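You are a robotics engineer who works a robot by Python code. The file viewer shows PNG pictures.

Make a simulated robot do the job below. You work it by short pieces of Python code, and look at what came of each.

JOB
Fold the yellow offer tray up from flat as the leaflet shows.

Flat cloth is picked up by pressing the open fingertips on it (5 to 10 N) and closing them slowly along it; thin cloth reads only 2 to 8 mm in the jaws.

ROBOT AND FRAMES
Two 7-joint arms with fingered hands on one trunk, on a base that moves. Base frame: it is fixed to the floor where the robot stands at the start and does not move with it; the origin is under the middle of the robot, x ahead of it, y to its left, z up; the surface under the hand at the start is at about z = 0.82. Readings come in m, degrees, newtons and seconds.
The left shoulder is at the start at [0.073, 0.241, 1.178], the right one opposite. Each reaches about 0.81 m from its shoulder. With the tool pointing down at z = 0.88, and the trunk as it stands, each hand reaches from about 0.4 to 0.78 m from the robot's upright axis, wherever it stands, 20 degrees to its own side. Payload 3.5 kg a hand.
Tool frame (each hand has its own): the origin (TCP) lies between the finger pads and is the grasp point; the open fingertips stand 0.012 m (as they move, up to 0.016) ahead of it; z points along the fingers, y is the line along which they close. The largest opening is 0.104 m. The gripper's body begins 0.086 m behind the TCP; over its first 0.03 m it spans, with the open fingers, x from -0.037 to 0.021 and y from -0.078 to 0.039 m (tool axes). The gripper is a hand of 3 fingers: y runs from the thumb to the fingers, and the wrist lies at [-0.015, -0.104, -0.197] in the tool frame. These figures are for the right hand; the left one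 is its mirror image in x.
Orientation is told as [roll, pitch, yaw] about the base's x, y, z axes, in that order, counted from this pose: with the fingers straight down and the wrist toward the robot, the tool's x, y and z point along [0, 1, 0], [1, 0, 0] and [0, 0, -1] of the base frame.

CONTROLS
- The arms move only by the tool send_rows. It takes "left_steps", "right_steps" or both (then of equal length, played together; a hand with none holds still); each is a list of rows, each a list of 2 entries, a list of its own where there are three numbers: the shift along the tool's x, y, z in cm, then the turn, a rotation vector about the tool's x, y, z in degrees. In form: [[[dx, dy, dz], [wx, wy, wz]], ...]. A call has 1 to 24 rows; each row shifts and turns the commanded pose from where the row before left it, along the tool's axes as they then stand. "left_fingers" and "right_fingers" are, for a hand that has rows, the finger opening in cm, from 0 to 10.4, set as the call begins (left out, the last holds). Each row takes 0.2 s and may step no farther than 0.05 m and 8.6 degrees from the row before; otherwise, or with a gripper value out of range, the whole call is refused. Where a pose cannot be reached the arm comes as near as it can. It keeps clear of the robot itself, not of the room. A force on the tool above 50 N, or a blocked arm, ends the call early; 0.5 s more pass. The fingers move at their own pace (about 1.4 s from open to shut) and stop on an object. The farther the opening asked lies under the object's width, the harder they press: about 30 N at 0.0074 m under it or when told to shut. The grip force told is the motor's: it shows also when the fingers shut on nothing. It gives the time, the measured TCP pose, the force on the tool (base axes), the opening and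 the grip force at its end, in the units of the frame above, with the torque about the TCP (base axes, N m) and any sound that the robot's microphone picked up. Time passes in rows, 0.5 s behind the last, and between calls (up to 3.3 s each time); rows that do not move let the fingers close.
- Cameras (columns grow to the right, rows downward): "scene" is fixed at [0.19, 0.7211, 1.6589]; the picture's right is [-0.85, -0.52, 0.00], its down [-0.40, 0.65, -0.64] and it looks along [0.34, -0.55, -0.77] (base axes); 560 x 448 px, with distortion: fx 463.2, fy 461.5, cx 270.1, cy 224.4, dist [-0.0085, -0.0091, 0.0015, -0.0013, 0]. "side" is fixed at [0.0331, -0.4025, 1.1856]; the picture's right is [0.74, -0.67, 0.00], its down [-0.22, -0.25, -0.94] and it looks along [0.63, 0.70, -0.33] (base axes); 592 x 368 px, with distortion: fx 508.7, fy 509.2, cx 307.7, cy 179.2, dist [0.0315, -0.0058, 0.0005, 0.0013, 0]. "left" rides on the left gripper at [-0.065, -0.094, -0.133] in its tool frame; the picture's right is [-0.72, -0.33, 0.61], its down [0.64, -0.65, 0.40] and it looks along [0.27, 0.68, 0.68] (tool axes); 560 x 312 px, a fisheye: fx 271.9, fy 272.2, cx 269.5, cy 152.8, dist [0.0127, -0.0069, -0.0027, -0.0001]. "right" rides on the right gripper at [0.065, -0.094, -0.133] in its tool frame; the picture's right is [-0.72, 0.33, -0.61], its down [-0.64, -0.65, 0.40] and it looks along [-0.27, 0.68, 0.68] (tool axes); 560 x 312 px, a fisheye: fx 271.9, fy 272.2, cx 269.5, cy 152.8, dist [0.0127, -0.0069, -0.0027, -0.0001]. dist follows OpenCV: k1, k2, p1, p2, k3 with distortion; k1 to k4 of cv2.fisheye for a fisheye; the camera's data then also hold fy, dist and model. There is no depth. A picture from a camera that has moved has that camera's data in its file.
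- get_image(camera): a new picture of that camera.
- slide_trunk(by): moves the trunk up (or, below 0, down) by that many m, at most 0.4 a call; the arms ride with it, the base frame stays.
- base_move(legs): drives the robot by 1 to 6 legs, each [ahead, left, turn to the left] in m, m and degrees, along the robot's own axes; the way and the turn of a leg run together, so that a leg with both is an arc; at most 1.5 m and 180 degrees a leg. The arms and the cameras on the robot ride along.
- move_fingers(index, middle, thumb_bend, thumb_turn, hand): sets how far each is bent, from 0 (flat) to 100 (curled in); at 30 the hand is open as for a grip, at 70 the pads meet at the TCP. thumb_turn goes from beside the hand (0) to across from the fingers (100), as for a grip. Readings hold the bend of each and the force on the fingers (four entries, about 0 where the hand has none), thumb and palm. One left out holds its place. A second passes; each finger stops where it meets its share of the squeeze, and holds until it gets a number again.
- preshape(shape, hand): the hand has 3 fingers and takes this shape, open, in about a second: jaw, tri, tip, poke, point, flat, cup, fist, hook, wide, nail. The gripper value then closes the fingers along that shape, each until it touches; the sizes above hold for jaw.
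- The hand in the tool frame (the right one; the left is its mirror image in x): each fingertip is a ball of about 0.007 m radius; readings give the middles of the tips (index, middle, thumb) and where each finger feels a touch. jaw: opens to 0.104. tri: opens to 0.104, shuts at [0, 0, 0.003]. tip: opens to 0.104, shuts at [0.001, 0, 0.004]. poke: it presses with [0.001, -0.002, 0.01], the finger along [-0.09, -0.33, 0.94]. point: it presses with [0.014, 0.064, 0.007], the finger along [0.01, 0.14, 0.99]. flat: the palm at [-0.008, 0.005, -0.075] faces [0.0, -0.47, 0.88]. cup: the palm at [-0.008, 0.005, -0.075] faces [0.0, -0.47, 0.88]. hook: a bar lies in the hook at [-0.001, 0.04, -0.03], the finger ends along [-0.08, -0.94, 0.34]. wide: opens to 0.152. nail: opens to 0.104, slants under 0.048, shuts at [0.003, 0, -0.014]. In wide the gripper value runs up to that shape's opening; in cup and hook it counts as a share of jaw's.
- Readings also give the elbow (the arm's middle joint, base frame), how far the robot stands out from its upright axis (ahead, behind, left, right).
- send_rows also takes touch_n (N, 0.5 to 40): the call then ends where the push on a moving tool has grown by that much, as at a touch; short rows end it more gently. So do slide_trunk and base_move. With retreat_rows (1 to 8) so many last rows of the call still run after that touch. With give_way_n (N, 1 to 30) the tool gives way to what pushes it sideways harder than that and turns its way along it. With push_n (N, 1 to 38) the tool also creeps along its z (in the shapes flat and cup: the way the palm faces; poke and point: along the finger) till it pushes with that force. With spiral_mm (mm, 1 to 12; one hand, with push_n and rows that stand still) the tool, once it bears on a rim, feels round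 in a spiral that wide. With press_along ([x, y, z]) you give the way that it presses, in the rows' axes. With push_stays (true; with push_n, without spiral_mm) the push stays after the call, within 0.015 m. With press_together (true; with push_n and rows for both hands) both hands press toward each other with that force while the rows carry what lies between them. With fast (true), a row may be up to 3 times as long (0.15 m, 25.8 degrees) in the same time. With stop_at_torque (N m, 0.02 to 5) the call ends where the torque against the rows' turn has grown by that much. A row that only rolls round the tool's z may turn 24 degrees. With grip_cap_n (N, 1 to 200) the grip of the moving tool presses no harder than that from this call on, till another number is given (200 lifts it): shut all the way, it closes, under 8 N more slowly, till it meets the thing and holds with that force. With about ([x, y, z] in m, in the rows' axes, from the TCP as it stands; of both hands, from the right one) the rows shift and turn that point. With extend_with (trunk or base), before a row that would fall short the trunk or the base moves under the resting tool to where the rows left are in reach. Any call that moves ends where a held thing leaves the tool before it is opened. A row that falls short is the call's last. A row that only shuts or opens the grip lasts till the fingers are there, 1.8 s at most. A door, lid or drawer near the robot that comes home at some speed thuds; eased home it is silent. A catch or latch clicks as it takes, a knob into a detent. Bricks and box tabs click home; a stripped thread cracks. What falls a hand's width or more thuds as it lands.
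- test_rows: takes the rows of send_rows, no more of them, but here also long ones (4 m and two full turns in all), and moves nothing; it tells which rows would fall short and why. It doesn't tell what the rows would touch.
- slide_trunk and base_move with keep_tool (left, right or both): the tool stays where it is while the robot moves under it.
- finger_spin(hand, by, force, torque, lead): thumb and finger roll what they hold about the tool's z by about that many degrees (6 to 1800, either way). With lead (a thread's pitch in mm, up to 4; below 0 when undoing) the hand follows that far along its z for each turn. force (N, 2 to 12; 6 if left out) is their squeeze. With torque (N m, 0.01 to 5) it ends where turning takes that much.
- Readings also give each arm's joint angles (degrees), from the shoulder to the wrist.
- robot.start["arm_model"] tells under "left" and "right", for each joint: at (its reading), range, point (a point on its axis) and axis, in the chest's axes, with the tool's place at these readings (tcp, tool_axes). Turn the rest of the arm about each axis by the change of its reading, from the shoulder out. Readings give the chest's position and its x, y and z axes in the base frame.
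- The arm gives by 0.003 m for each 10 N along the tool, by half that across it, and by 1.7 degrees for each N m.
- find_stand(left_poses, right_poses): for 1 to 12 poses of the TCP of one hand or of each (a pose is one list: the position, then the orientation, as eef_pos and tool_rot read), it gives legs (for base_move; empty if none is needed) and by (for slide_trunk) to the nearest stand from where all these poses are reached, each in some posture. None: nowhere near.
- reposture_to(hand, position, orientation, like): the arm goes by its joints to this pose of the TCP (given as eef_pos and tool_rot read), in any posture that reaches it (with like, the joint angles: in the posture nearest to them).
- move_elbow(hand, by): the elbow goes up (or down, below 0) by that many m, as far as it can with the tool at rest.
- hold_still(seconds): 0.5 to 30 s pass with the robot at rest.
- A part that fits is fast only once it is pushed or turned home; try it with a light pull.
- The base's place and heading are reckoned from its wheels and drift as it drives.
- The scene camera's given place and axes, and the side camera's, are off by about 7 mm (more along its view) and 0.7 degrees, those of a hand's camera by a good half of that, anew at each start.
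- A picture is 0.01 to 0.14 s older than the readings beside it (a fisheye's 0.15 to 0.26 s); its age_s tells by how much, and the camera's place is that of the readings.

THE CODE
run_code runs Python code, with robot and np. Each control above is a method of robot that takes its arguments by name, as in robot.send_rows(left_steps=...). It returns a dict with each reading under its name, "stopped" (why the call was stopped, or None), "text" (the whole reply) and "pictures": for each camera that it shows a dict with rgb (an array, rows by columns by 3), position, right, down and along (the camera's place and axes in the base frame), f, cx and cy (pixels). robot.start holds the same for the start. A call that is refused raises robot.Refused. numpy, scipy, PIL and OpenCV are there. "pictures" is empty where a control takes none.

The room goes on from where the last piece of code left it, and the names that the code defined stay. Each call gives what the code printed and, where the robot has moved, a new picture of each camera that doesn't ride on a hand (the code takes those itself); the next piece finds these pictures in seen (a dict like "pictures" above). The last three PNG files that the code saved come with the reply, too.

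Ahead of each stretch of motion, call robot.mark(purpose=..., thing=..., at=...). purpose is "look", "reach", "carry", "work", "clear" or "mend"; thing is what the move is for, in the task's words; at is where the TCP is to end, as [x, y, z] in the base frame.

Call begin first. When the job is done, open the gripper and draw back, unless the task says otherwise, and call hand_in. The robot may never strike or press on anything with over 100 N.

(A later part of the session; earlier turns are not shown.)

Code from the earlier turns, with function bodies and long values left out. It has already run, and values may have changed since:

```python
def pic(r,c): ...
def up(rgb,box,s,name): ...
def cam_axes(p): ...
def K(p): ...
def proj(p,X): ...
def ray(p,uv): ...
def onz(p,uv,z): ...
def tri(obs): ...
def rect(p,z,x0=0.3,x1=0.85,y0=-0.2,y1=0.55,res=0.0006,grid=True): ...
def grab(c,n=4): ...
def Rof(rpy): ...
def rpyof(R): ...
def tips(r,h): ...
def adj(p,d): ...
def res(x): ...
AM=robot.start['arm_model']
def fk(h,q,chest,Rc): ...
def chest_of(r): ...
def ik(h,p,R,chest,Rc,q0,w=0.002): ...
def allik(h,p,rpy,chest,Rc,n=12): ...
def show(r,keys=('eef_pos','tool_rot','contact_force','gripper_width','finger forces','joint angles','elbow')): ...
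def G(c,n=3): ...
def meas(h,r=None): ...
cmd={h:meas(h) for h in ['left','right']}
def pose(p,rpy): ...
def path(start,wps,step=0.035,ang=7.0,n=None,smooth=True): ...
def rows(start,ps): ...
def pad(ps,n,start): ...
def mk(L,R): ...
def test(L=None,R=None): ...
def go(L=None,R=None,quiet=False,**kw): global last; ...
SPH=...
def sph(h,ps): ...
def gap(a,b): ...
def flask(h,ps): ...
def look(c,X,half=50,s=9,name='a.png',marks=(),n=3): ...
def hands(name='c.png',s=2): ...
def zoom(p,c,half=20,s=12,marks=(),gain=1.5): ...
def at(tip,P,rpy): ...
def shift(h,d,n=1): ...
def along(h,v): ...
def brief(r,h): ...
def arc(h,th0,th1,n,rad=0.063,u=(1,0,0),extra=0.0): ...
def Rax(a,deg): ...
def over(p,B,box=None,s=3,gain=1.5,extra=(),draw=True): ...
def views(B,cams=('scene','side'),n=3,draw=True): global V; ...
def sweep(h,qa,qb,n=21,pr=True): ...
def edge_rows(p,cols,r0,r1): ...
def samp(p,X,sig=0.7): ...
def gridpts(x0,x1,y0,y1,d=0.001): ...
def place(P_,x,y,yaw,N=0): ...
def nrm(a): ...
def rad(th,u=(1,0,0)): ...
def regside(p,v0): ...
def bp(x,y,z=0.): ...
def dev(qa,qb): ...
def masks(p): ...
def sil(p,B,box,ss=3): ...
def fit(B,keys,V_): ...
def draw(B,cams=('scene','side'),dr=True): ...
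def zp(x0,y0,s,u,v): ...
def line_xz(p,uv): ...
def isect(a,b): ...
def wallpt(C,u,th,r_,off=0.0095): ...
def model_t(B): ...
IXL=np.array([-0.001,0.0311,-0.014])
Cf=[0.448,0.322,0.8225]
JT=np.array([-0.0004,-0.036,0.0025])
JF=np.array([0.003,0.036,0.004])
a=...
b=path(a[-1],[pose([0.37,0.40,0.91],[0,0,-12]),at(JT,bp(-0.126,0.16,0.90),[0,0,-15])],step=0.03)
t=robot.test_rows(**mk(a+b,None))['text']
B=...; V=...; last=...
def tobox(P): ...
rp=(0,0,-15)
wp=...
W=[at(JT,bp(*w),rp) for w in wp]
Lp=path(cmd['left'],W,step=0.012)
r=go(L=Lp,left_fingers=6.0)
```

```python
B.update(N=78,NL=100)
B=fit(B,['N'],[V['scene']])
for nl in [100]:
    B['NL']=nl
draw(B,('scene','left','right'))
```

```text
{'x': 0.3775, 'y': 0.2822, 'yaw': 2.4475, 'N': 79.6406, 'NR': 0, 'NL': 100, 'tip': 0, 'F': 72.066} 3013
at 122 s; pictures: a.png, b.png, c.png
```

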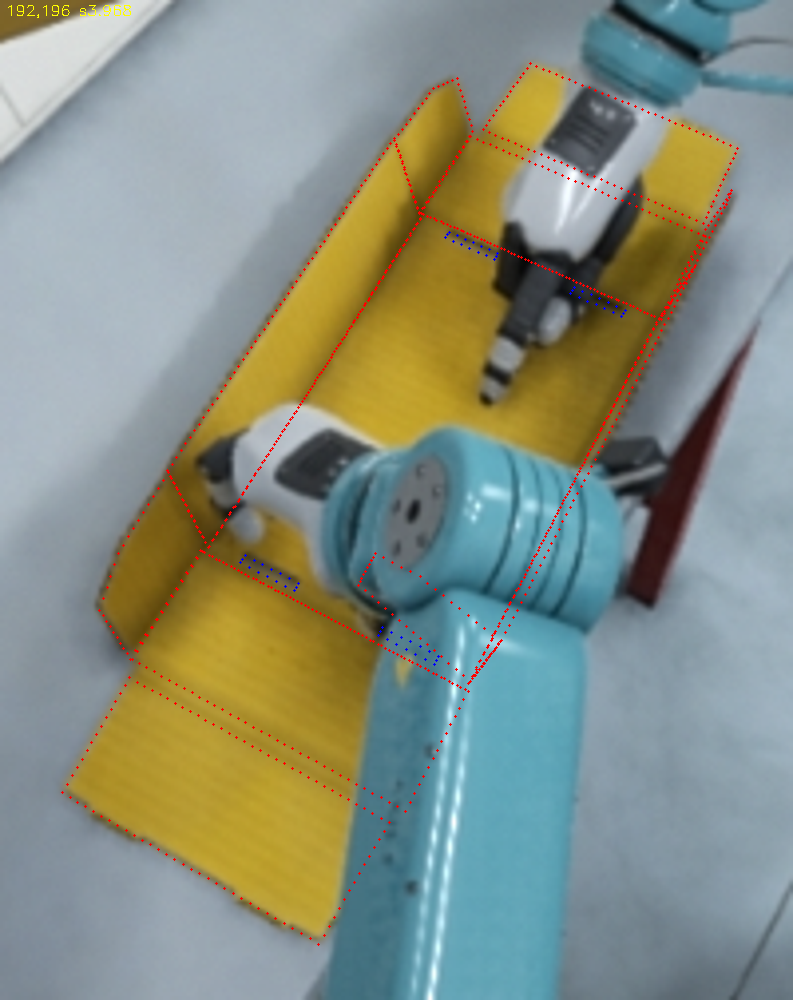

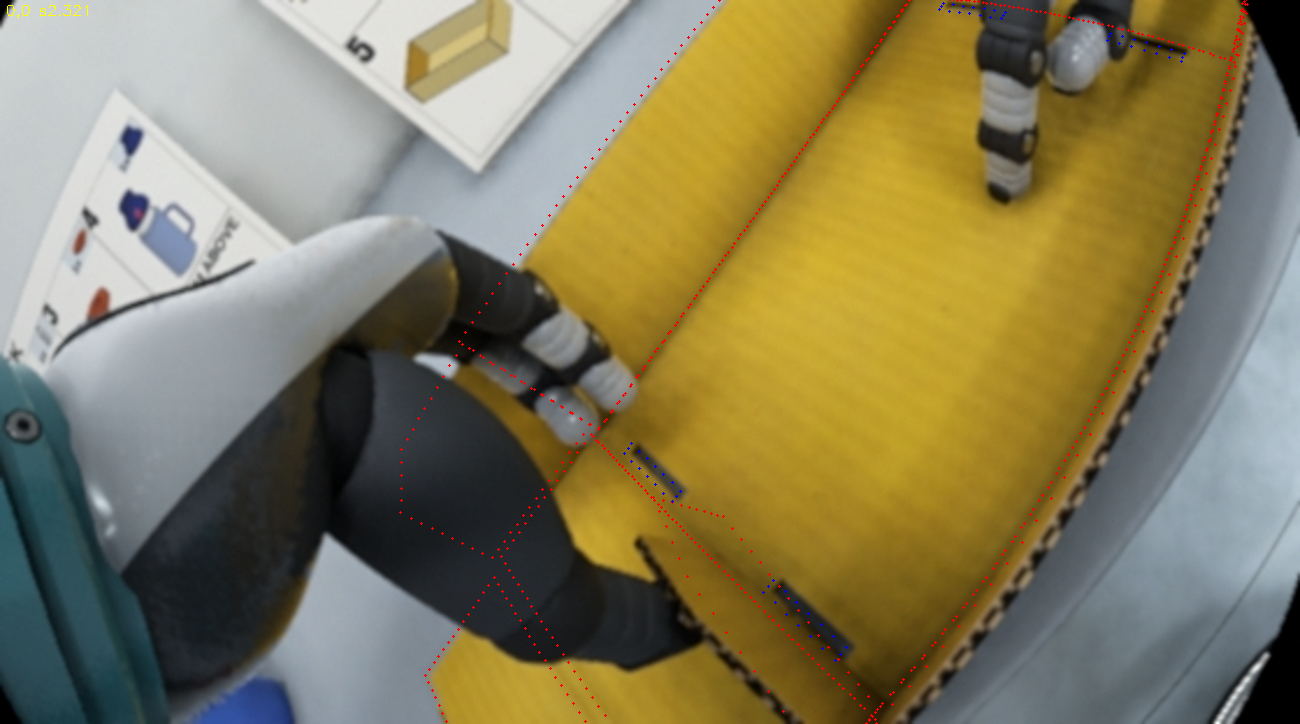

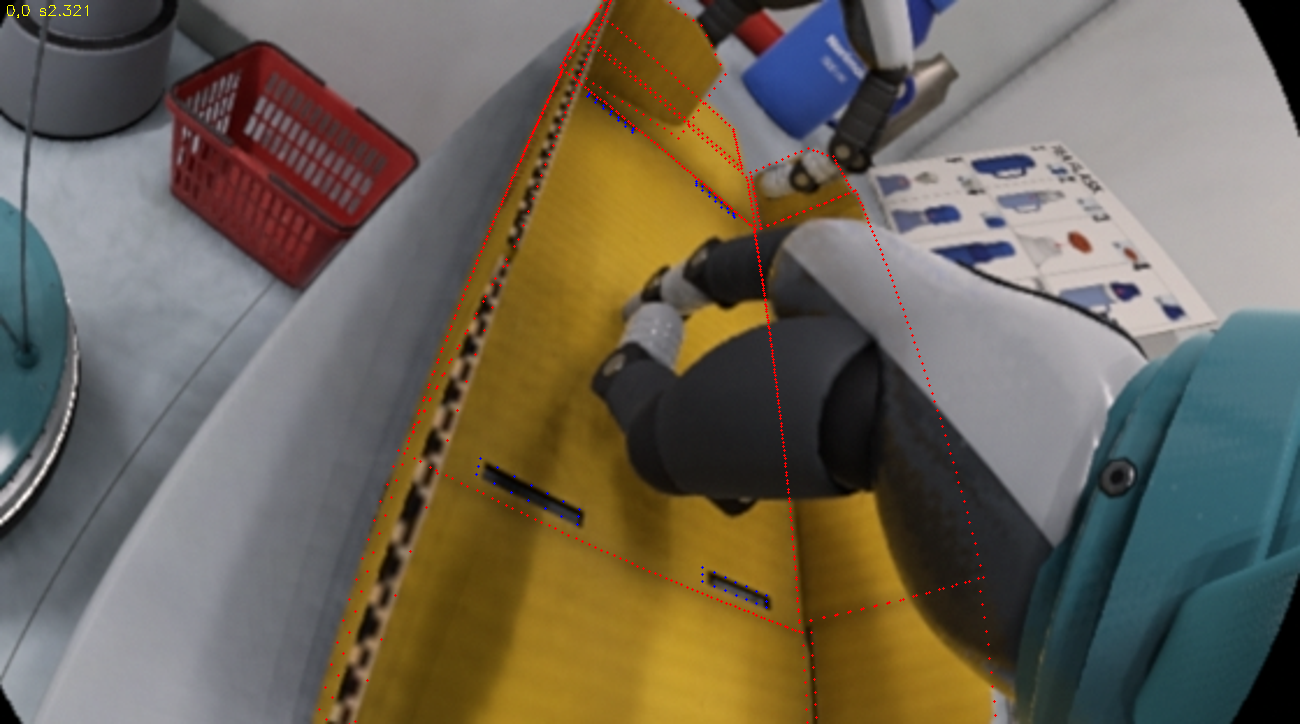

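```python
wp=[(-0.029,0.10,0.858),(-0.043,0.081,0.860)]
Lp=path(cmd['left'],[at(JT,bp(*w),rp) for w in wp],step=0.012)
robot.mark(purpose='work',thing='near left ear of the tray',at=[float(v) for v in Lp[-1][0]])
r=go(L=Lp)
print(np.round(tobox(tips(r,'left')),4))
B.update(N=72,NL=130)
views(B,('scene','left','right'),draw=True)
```

```text
left err mm [ 2.  -3.5 -0.9] deg [-0.  -0.1  0.1]
t 123.2 stopped None
  left {'eef_pos': [0.368, 0.3489, 0.8616], 'tool_rot': [0.0, -0.1, -14.9], 'contact_force': [0.6, 0.9, -0.6], 'gripper_width': 0.0593, 'finger forces': [0.0, 0.0, 0.0, 0.1, 0.7, 0.1], 'joint angles': [81.3, 32.4, -74.5, 112.3, 42.8, -81.3, 60.2], 'elbow': [0.1763, 0.6526, 1.0189]}
  right {'eef_pos': [0.3684, 0.1887, 0.8184], 'tool_rot': [0.0, -8.6, 80.0], 'contact_force': [-2.5, -2.2, 23.5], 'gripper_width': 0.0, 'finger forces': [23.8, 0.0, 0.0, 0.1, 0.0, 0.0], 'joint angles': [90.2, 40.7, -93.2, 91.1, 110.9, -41.3, -44.2], 'elbow': [0.1711, -0.1427, 1.0526]}
   > left joints allow a turn about the tool's z of: [190.0, -130.0]
[[ 0.0268  0.0503  0.8575]
 [ 0.032   0.0669  0.8574]
 [-0.0426  0.0784  0.8584]]
at 123 s; pictures: scene, side, a.png, b.png, c.png
```

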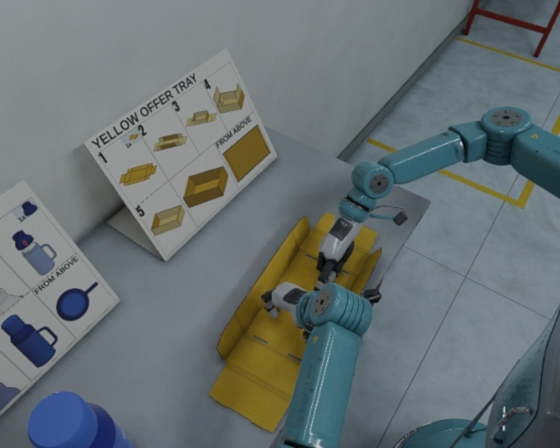

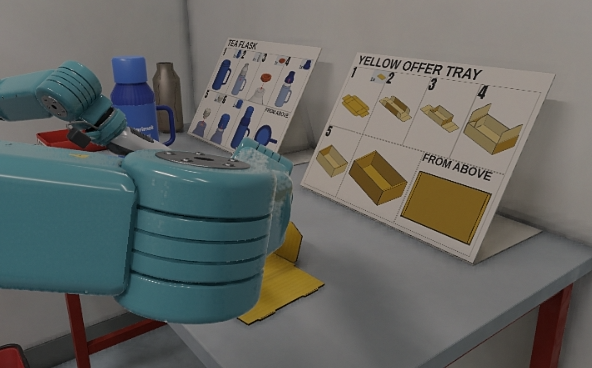

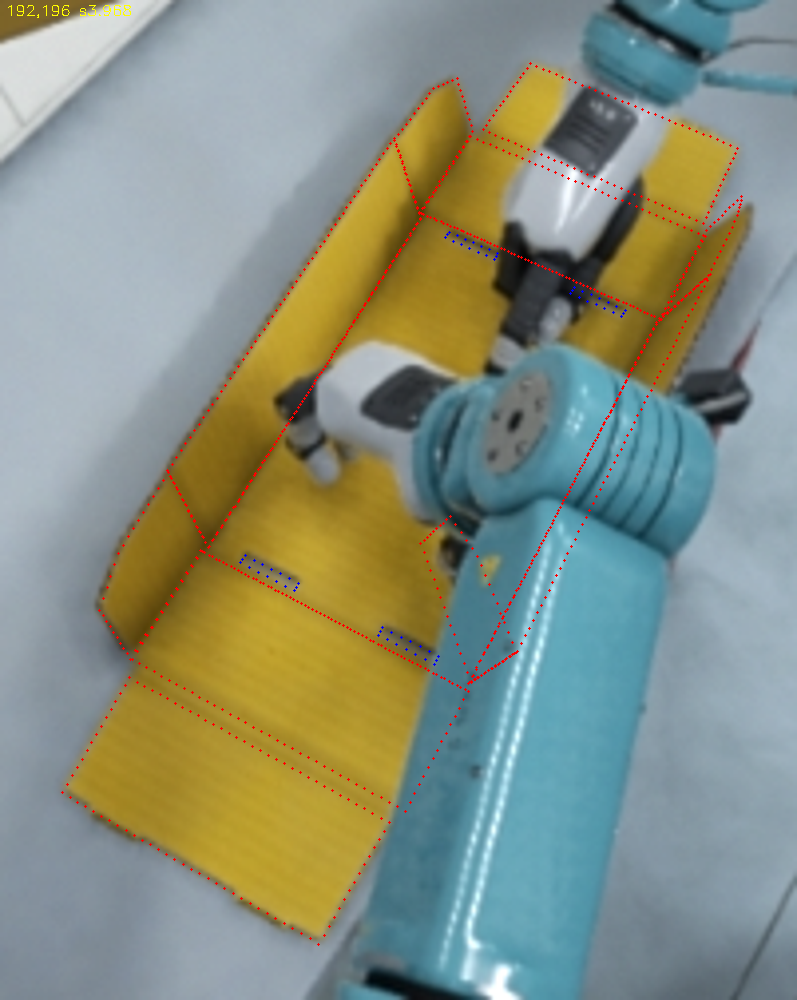

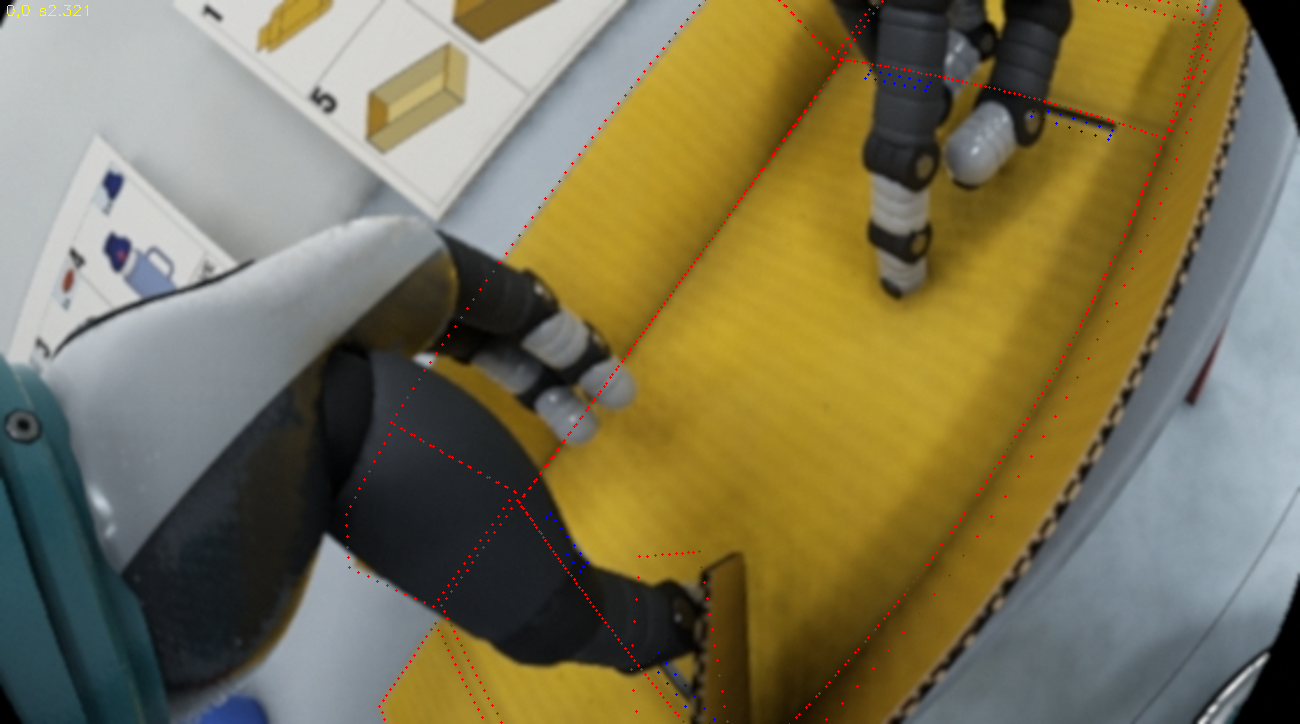

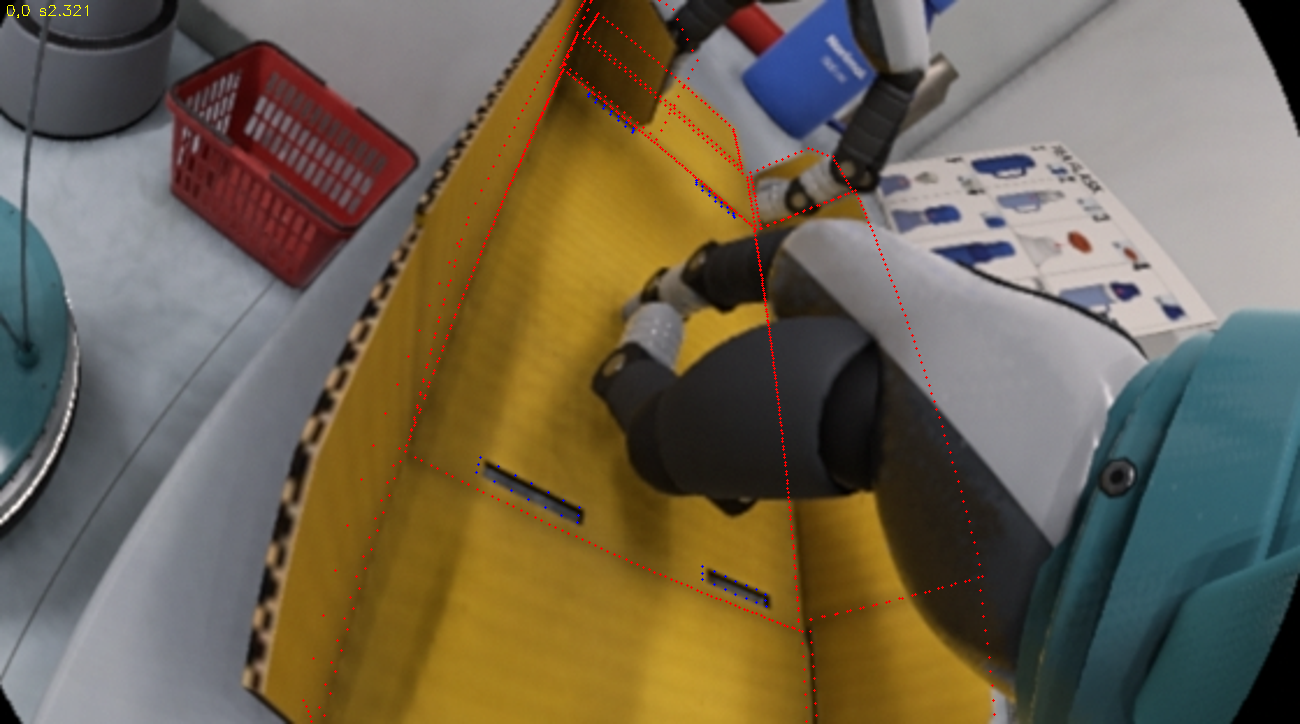

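```python
wp=[(0.046,0.085,0.864),(0.056,0.122,0.880),(0.078,0.150,0.897),(0.108,0.160,0.892),(0.111,0.160,0.870),(0.106,0.160,0.856)]
L1=path(cmd['left'],[at(JF,bp(*w),rp) for w in wp],step=0.018)
wp=[(0.085,0.160,0.854),(0.056,0.161,0.854),(0.0365,0.149,0.855),(0.028,0.129,0.856),(0.031,0.104,0.858),(0.043,0.086,0.860)]
L2_=path(L1[-1],[at(JF,bp(*w),rp) for w in wp],step=0.014)
print(len(L1),len(L2_),gap(L2_[-1],meas('right')),min(flask('left',p) for p in L1))
Lp=L1+L2_
assert len(Lp)<=24
robot.mark(purpose='work',thing='far left ear of the tray',at=[float(v) for v in Lp[-1][0]])
r=go(L=Lp)
print(np.round(tobox(tips(r,'left')),4))
B.update(N=68,NL=108,F=63,FL=135)
views(B,('scene','left','right'),draw=True)
```

```text
12 12 (np.float64(0.129), (9, 8)) 0.1566480398210257
left err mm [ 1.9 -1.5  4.4] deg [0.  0.  0.1]
t 128.5 stopped None
  left {'eef_pos': [0.3831, 0.3749, 0.8684], 'tool_rot': [0.0, 0.0, -14.9], 'contact_force': [0.2, 0.0, 0.7], 'gripper_width': 0.0584, 'finger forces': [0.5, 0.0, 0.0, 0.0, 0.3, 0.0], 'joint angles': [80.7, 35.5, -71.9, 110.3, 44.9, -79.1, 55.3], 'elbow': [0.1694, 0.665, 1.0197]}
  right {'eef_pos': [0.3684, 0.189, 0.8184], 'tool_rot': [0.0, -8.6, 80.0], 'contact_force': [-1.7, -2.0, 23.2], 'gripper_width': 0.0, 'finger forces': [23.4, 0.0, 0.0, 0.0, 0.1, 0.0], 'joint angles': [90.1, 40.6, -93.2, 91.0, 110.9, -41.2, -44.3], 'elbow': [0.1707, -0.1431, 1.0547]}
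   > left joints allow a turn about the tool's z of: [150.0, -160.0]
[[ 0.043   0.0756  0.8642]
 [ 0.0482  0.0923  0.8641]
 [-0.0264  0.1037  0.8653]]
at 129 s; pictures: scene, side, a.png, b.png, c.png
```

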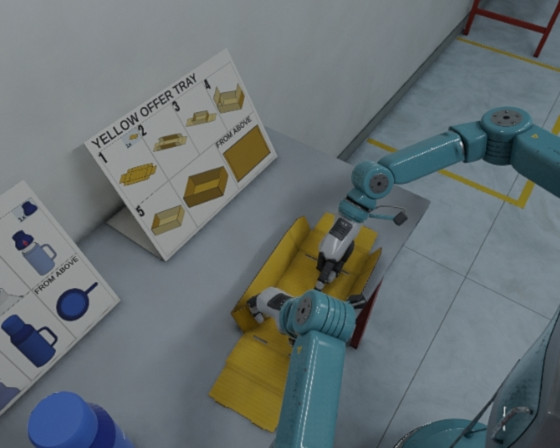

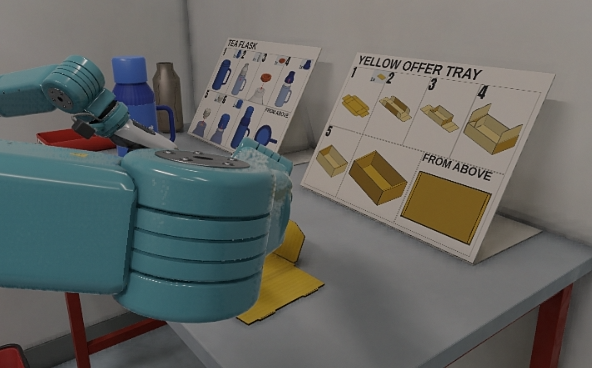

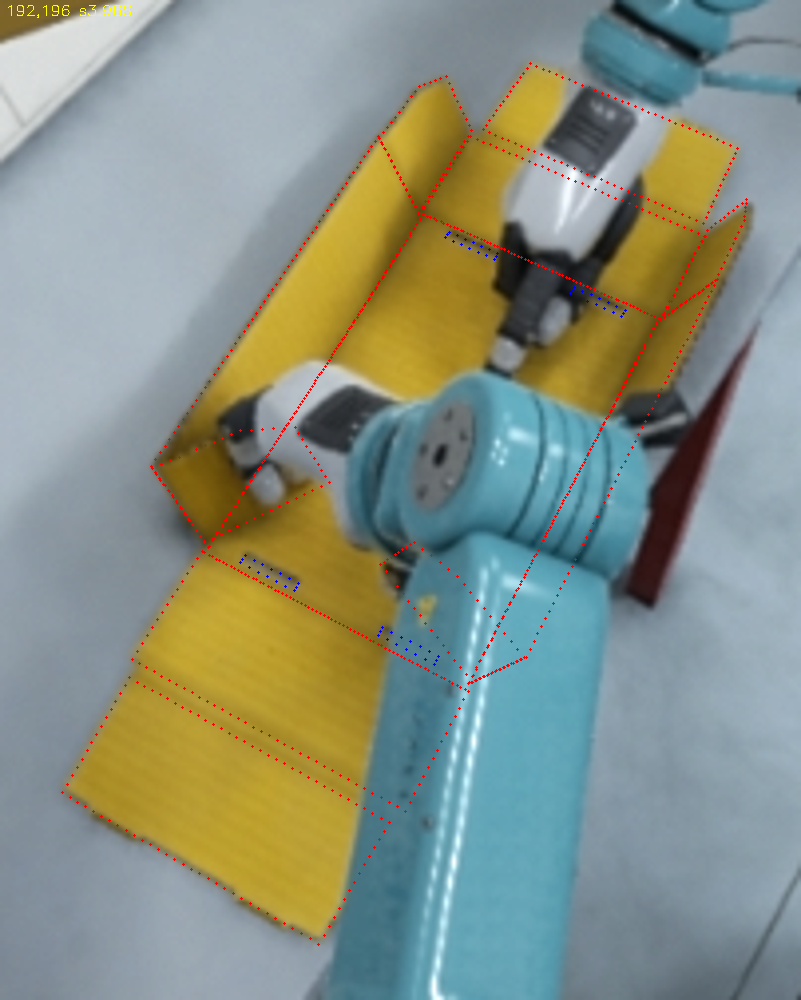

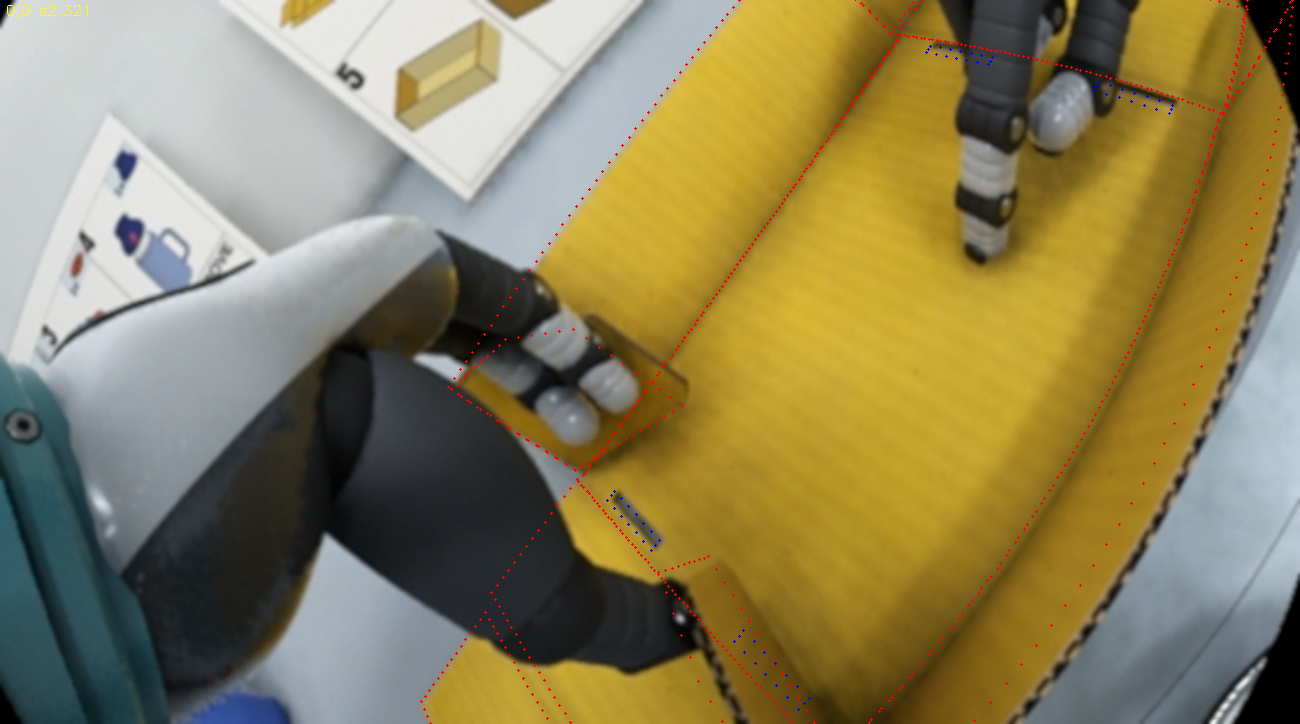

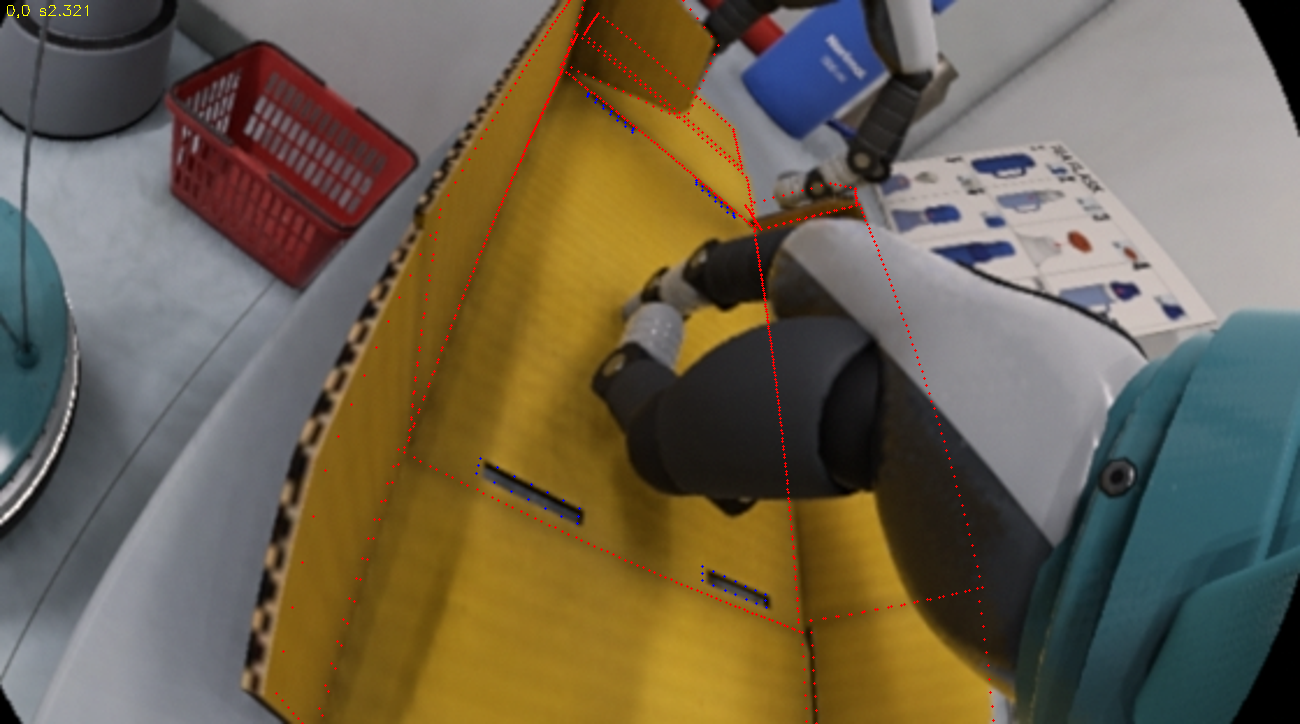

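```python
print(SPH)
def wallpose(y,th,s,off=0.001):
    t=np.radians(th)
    P=bp(-0.071-s*np.cos(t)-off*np.sin(t),y,0.8224+s*np.sin(t)-off*np.cos(t))
    return pose(P,(0,th-90,B['yaw']))
W=[at(JF,bp(0.034,0.108,0.866),rp),at(JF,bp(0.032,0.140,0.888),rp),at(JF,bp(0.015,0.138,0.911),(0,-3,-12)),
   pose(bp(-0.075,0.095,0.920),(0,-12,-2)),wallpose(0.07,72,0.088),wallpose(0.07,72,0.046)]
Lp=path(cmd['left'],W,step=0.02,ang=6)
print(len(Lp),[gap(p,meas('right'))[0] for p in Lp[::2]])
test(L=Lp)
ch,Rc=chest_of(last); q=np.array(last['left_joint angles'])
for p in Lp[::3]+[Lp[-1]]:
    q,e1,e2=ik('left',p[0],p[1],ch,Rc,q); print(np.round(q),round(e1,4),round(e2,1))
print(AM['left']['range'])
```

```text
[((-0.005, 0.02, -0.1), 0.025), ((-0.008, -0.02, -0.12), 0.033), ((-0.01, -0.05, -0.14), 0.038), ((-0.015, -0.08, -0.17), 0.045), ((-0.015, -0.104, -0.197), 0.058), ((0.068, -0.1, -0.14), 0.024), ((0, -0.045, -0.085), 0.022), ((0, -0.04, -0.04), 0.014), ((0, 0.04, -0.06), 0.014), ((0, 0, -0.01), 0.015)]
14 [np.float64(0.144), np.float64(0.178), np.float64(0.183), np.float64(0.171), np.float64(0.153), np.float64(0.14), np.float64(0.133)]
every row is in reach
left fingertips at the last pose, as now bent (base frame): [[0.327, 0.343, 0.875], [0.327, 0.36, 0.875], [0.255, 0.346, 0.853]]
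[ 80.  39. -71. 114.  46. -79.  55.] 0.0 0.0
[ 82.  46. -68. 118.  50. -79.  53.] 0.0 0.0
[ 81.  44. -68. 131.  41. -91.  69.] 0.0 0.0
[  80.   33.  -74.  139.   27. -109.   84.] 0.0 0.0
[  76.   27.  -84.  139.   13. -114.   91.] 0.0 0.0
[  75.   28.  -86.  136.   10. -109.   91.] 0.0 0.0
[[-66.0, 170.0], [-23.0, 147.0], [-147.0, 147.0], [2.0, 144.0], [-164.0, 164.0], [-115.0, 115.0], [-172.0, 172.0]]
at 129 s; pictures: scene, side
```

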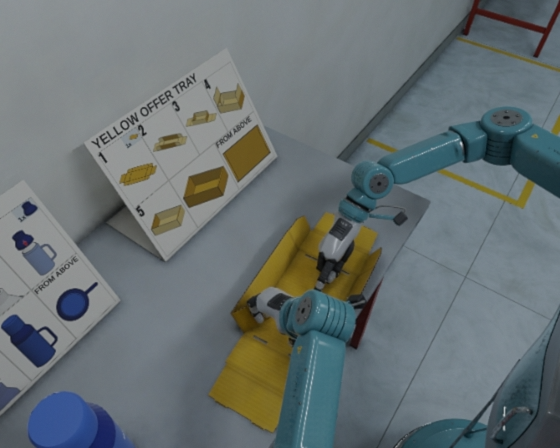

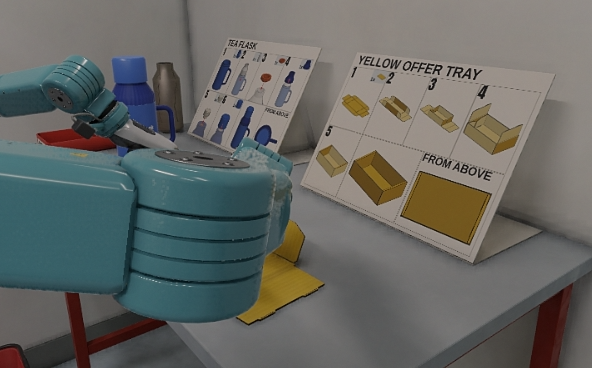

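```python
def wallpose(side,y,th,s,off=0.001):
    t=np.radians(th)   # side -1 near, +1 far
    P=bp(side*(0.071+s*np.cos(t)+off*np.sin(t)),y,0.8224+s*np.sin(t)-off*np.cos(t))
    return pose(P,(0,side*(90-th),B['yaw']))
W=[at(JF,bp(0.034,0.108,0.866),rp),at(JF,bp(0.032,0.140,0.888),rp),at(JF,bp(0.045,0.140,0.910),(0,2,-13)),
   pose(bp(0.070,0.100,0.919),(0,11,-3)),wallpose(1,0.07,72,0.088),wallpose(1,0.07,72,0.046)]
Lp=path(cmd['left'],W,step=0.02,ang=6)
print(len(Lp),[gap(p,meas('right'))[0] for p in Lp[::2]],min(flask('left',p) for p in Lp))
q=np.array(last['left_joint angles'])
for p in Lp[::3]+[Lp[-1]]:
    q,e1,e2=ik('left',p[0],p[1],ch,Rc,q); print(np.round(q),round(e1,4),round(e2,1))
JTr=np.array(JT)*[-1,1,1]; JFr=np.array(JF)*[-1,1,1]
rq=(0,0,20)
for P in [at(JTr,bp(-0.043,-0.081,0.86),rq),at(JFr,bp(0.043,-0.086,0.86),rq),at(JFr,bp(0.11,-0.16,0.89),rq)]: print(gap(Lp[-1],P))
test(L=Lp)
robot.mark(purpose='reach',thing='far long wall of the tray',at=[float(v) for v in Lp[-1][0]])
r=go(L=Lp)
print(np.round(tobox(tips(r,'left')),4))
B.update(N=63,NL=71,F=63,FL=71)
views(B,('scene','left','right'),draw=True)
```

```text
15 [np.float64(0.143), np.float64(0.176), np.float64(0.185), np.float64(0.178), np.float64(0.161), np.float64(0.143), np.float64(0.13), np.float64(0.099)] 0.21126653693201847
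[ 80.  39. -71. 114.  46. -79.  55.] 0.0 0.0
[ 82.  46. -68. 117.  52. -79.  52.] 0.0 0.0
[ 87.  37. -68. 104.  57. -85.  51.] 0.0 0.0
[ 92.  23. -69.  83.  58. -89.  50.] 0.0 0.0
[ 94.  11. -70.  60.  59. -88.  46.] 0.0 0.0
[ 90.  13. -71.  65.  58. -86.  50.] 0.0 0.0
(np.float64(0.052), (5, 0))
(np.float64(0.067), (5, 0))
(np.float64(0.107), (5, 5))
every row is in reach
left fingertips at the last pose, as now bent (base frame): [[0.497, 0.35, 0.852], [0.496, 0.367, 0.851], [0.426, 0.353, 0.877]]
left err mm [ 3.1 -1.8  3.4] deg [-0.1  0.1 -0.2]
t 132.0 stopped None
  left {'eef_pos': [0.4637, 0.354, 0.8692], 'tool_rot': [-0.1, 18.1, 2.2], 'contact_force': [0.1, -0.4, 0.7], 'gripper_width': 0.0608, 'finger forces': [0.0, 0.1, 0.1, 0.0, 0.0, 0.0], 'joint angles': [90.7, 13.0, -72.4, 64.3, 58.8, -85.9, 49.5], 'elbow': [0.2194, 0.5529, 1.0565]}
  right {'eef_pos': [0.3685, 0.1888, 0.8183], 'tool_rot': [0.0, -8.6, 79.9], 'contact_force': [-2.0, -1.8, 23.6], 'gripper_width': 0.0, 'finger forces': [23.5, 0.0, 0.0, 0.1, 0.0, 0.0], 'joint angles': [90.2, 40.7, -93.2, 91.0, 110.9, -41.2, -44.2], 'elbow': [0.1707, -0.1431, 1.0547]}
   > left joints allow a turn about the tool's z of: [70.0, -50.0]
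[[0.1229 0.0619 0.8538]
 [0.123  0.0793 0.8536]
 [0.0524 0.0683 0.878 ]]
at 132 s; pictures: scene, side, a.png, b.png, c.png
```

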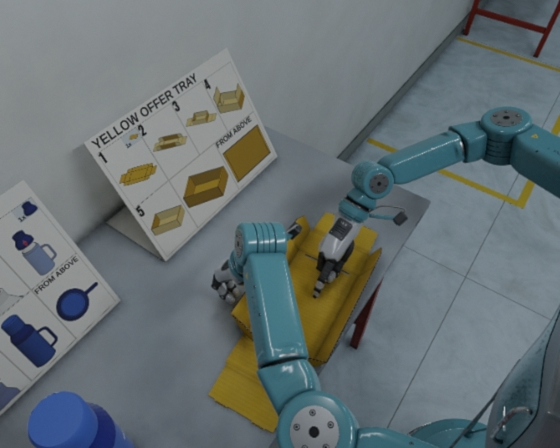

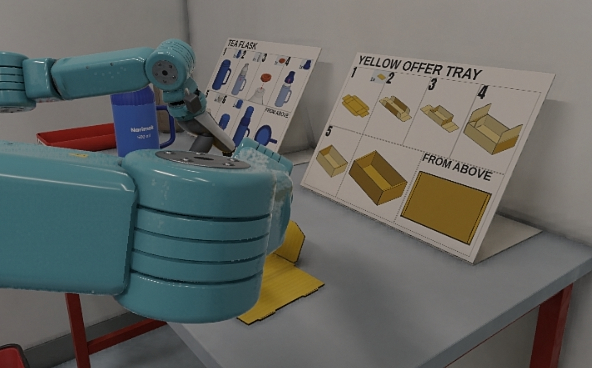

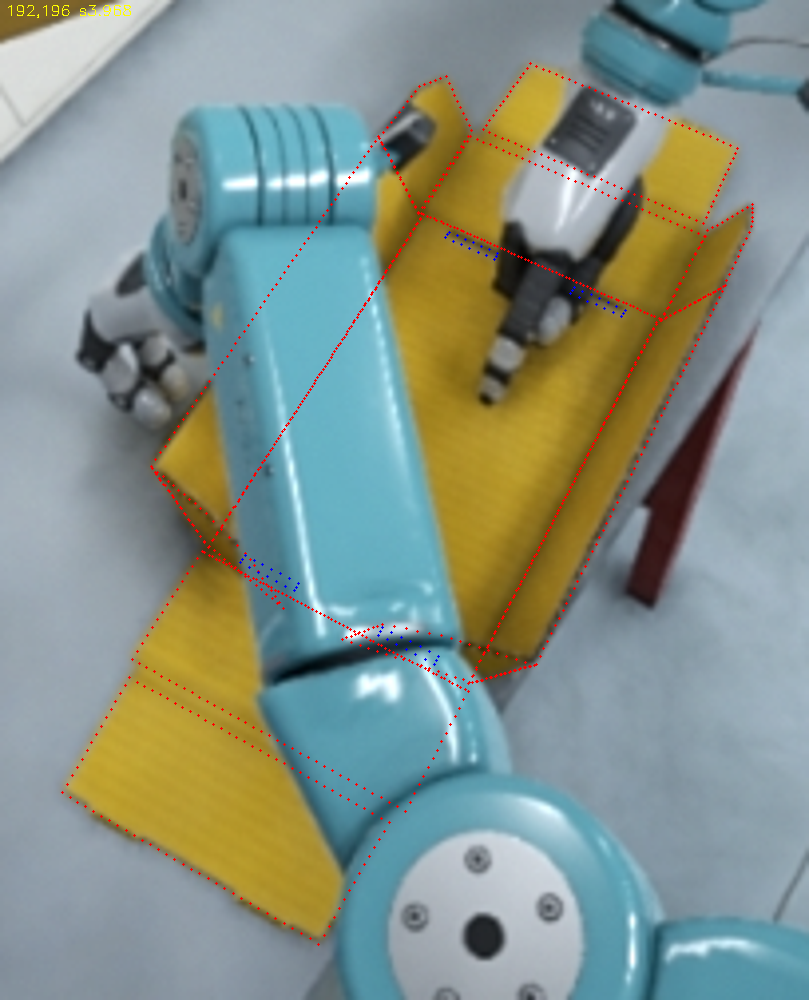

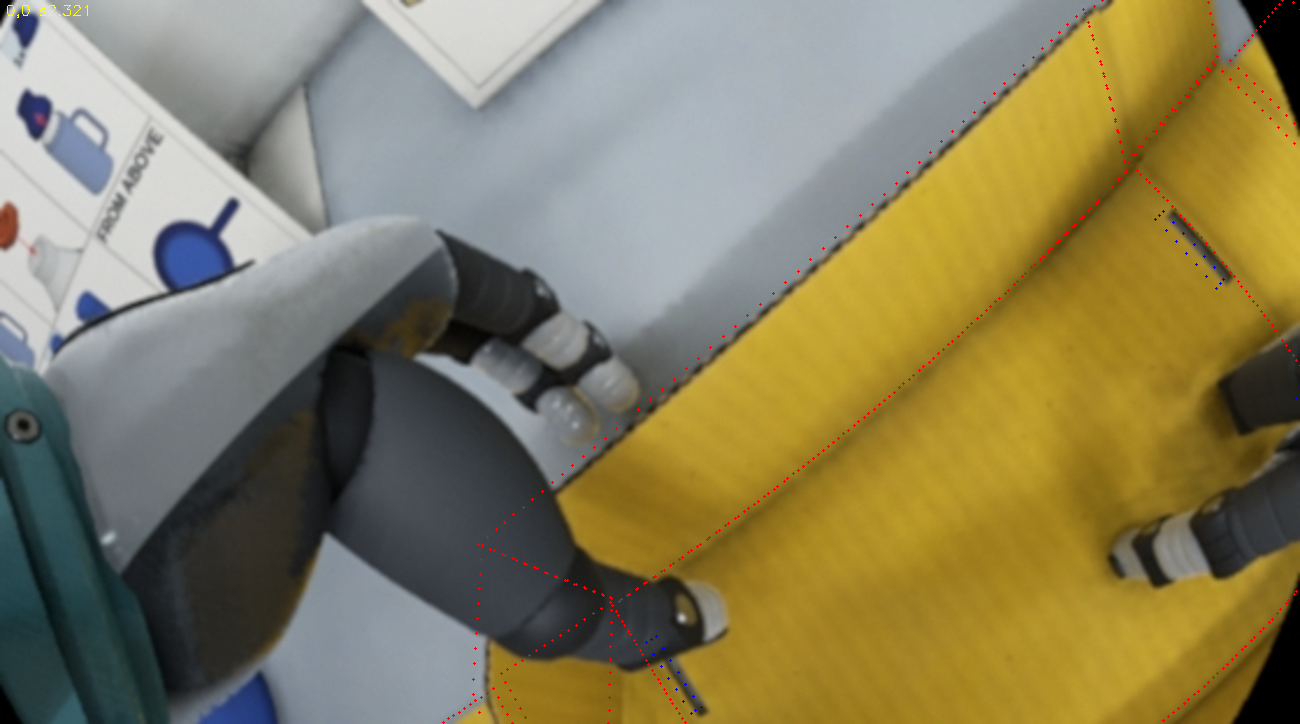

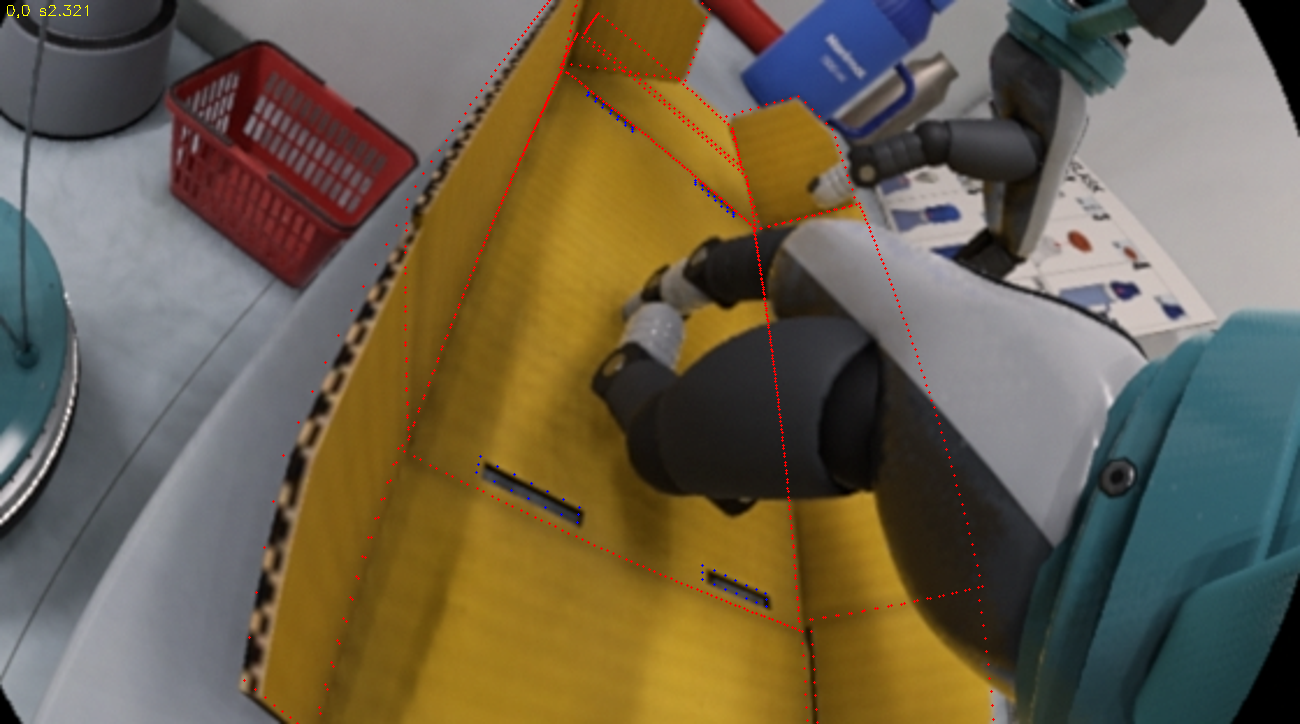

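```python
cmd['left']=meas('left')
P=wallpose(1,0.07,72,0.046)
robot.mark(purpose='reach',thing='far long wall of the tray',at=[float(v) for v in P[0]])
r=go(L=pad(path(cmd['left'],[P],n=2),4,None),left_fingers=0.0)
print(np.round(tobox(tips(r,'left')),4),r['left_fingertips'],r['left_grasp_force'])
views(B,('scene','left','right'),draw=False)
```

```text
left err mm [ 0.5  0.2 -1.9] deg [-0.1 -0.   0.1]
t 133.2 stopped None
  left {'eef_pos': [0.4611, 0.356, 0.8639], 'tool_rot': [-0.1, 18.0, 2.5], 'contact_force': [-0.1, 0.4, -0.1], 'gripper_width': 0.0304, 'finger forces': [0.0, 0.0, 0.0, 0.0, 0.0, 0.0], 'joint angles': [90.1, 13.5, -72.4, 65.3, 58.4, -85.8, 50.4], 'elbow': [0.2204, 0.5593, 1.0526]}
  right {'eef_pos': [0.3685, 0.189, 0.8184], 'tool_rot': [0.0, -8.6, 79.9], 'contact_force': [-1.6, -0.6, 23.4], 'gripper_width': 0.0, 'finger forces': [23.6, 0.0, 0.1, 0.1, 0.0, 0.1], 'joint angles': [90.2, 40.7, -93.2, 91.0, 110.9, -41.2, -44.2], 'elbow': [0.1707, -0.1431, 1.0547]}
   > left joints allow a turn about the tool's z of: [70.0, -50.0]
[[0.1046 0.0641 0.8534]
 [0.1056 0.081  0.8538]
 [0.0606 0.0697 0.8688]] [[-0.0061, 0.0203, 0.0045], [0.0108, 0.0211, 0.0037], [-0.0004, -0.0263, 0.0034]] 0.0
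at 134 s; pictures: scene, side, a.png, b.png, c.png
```

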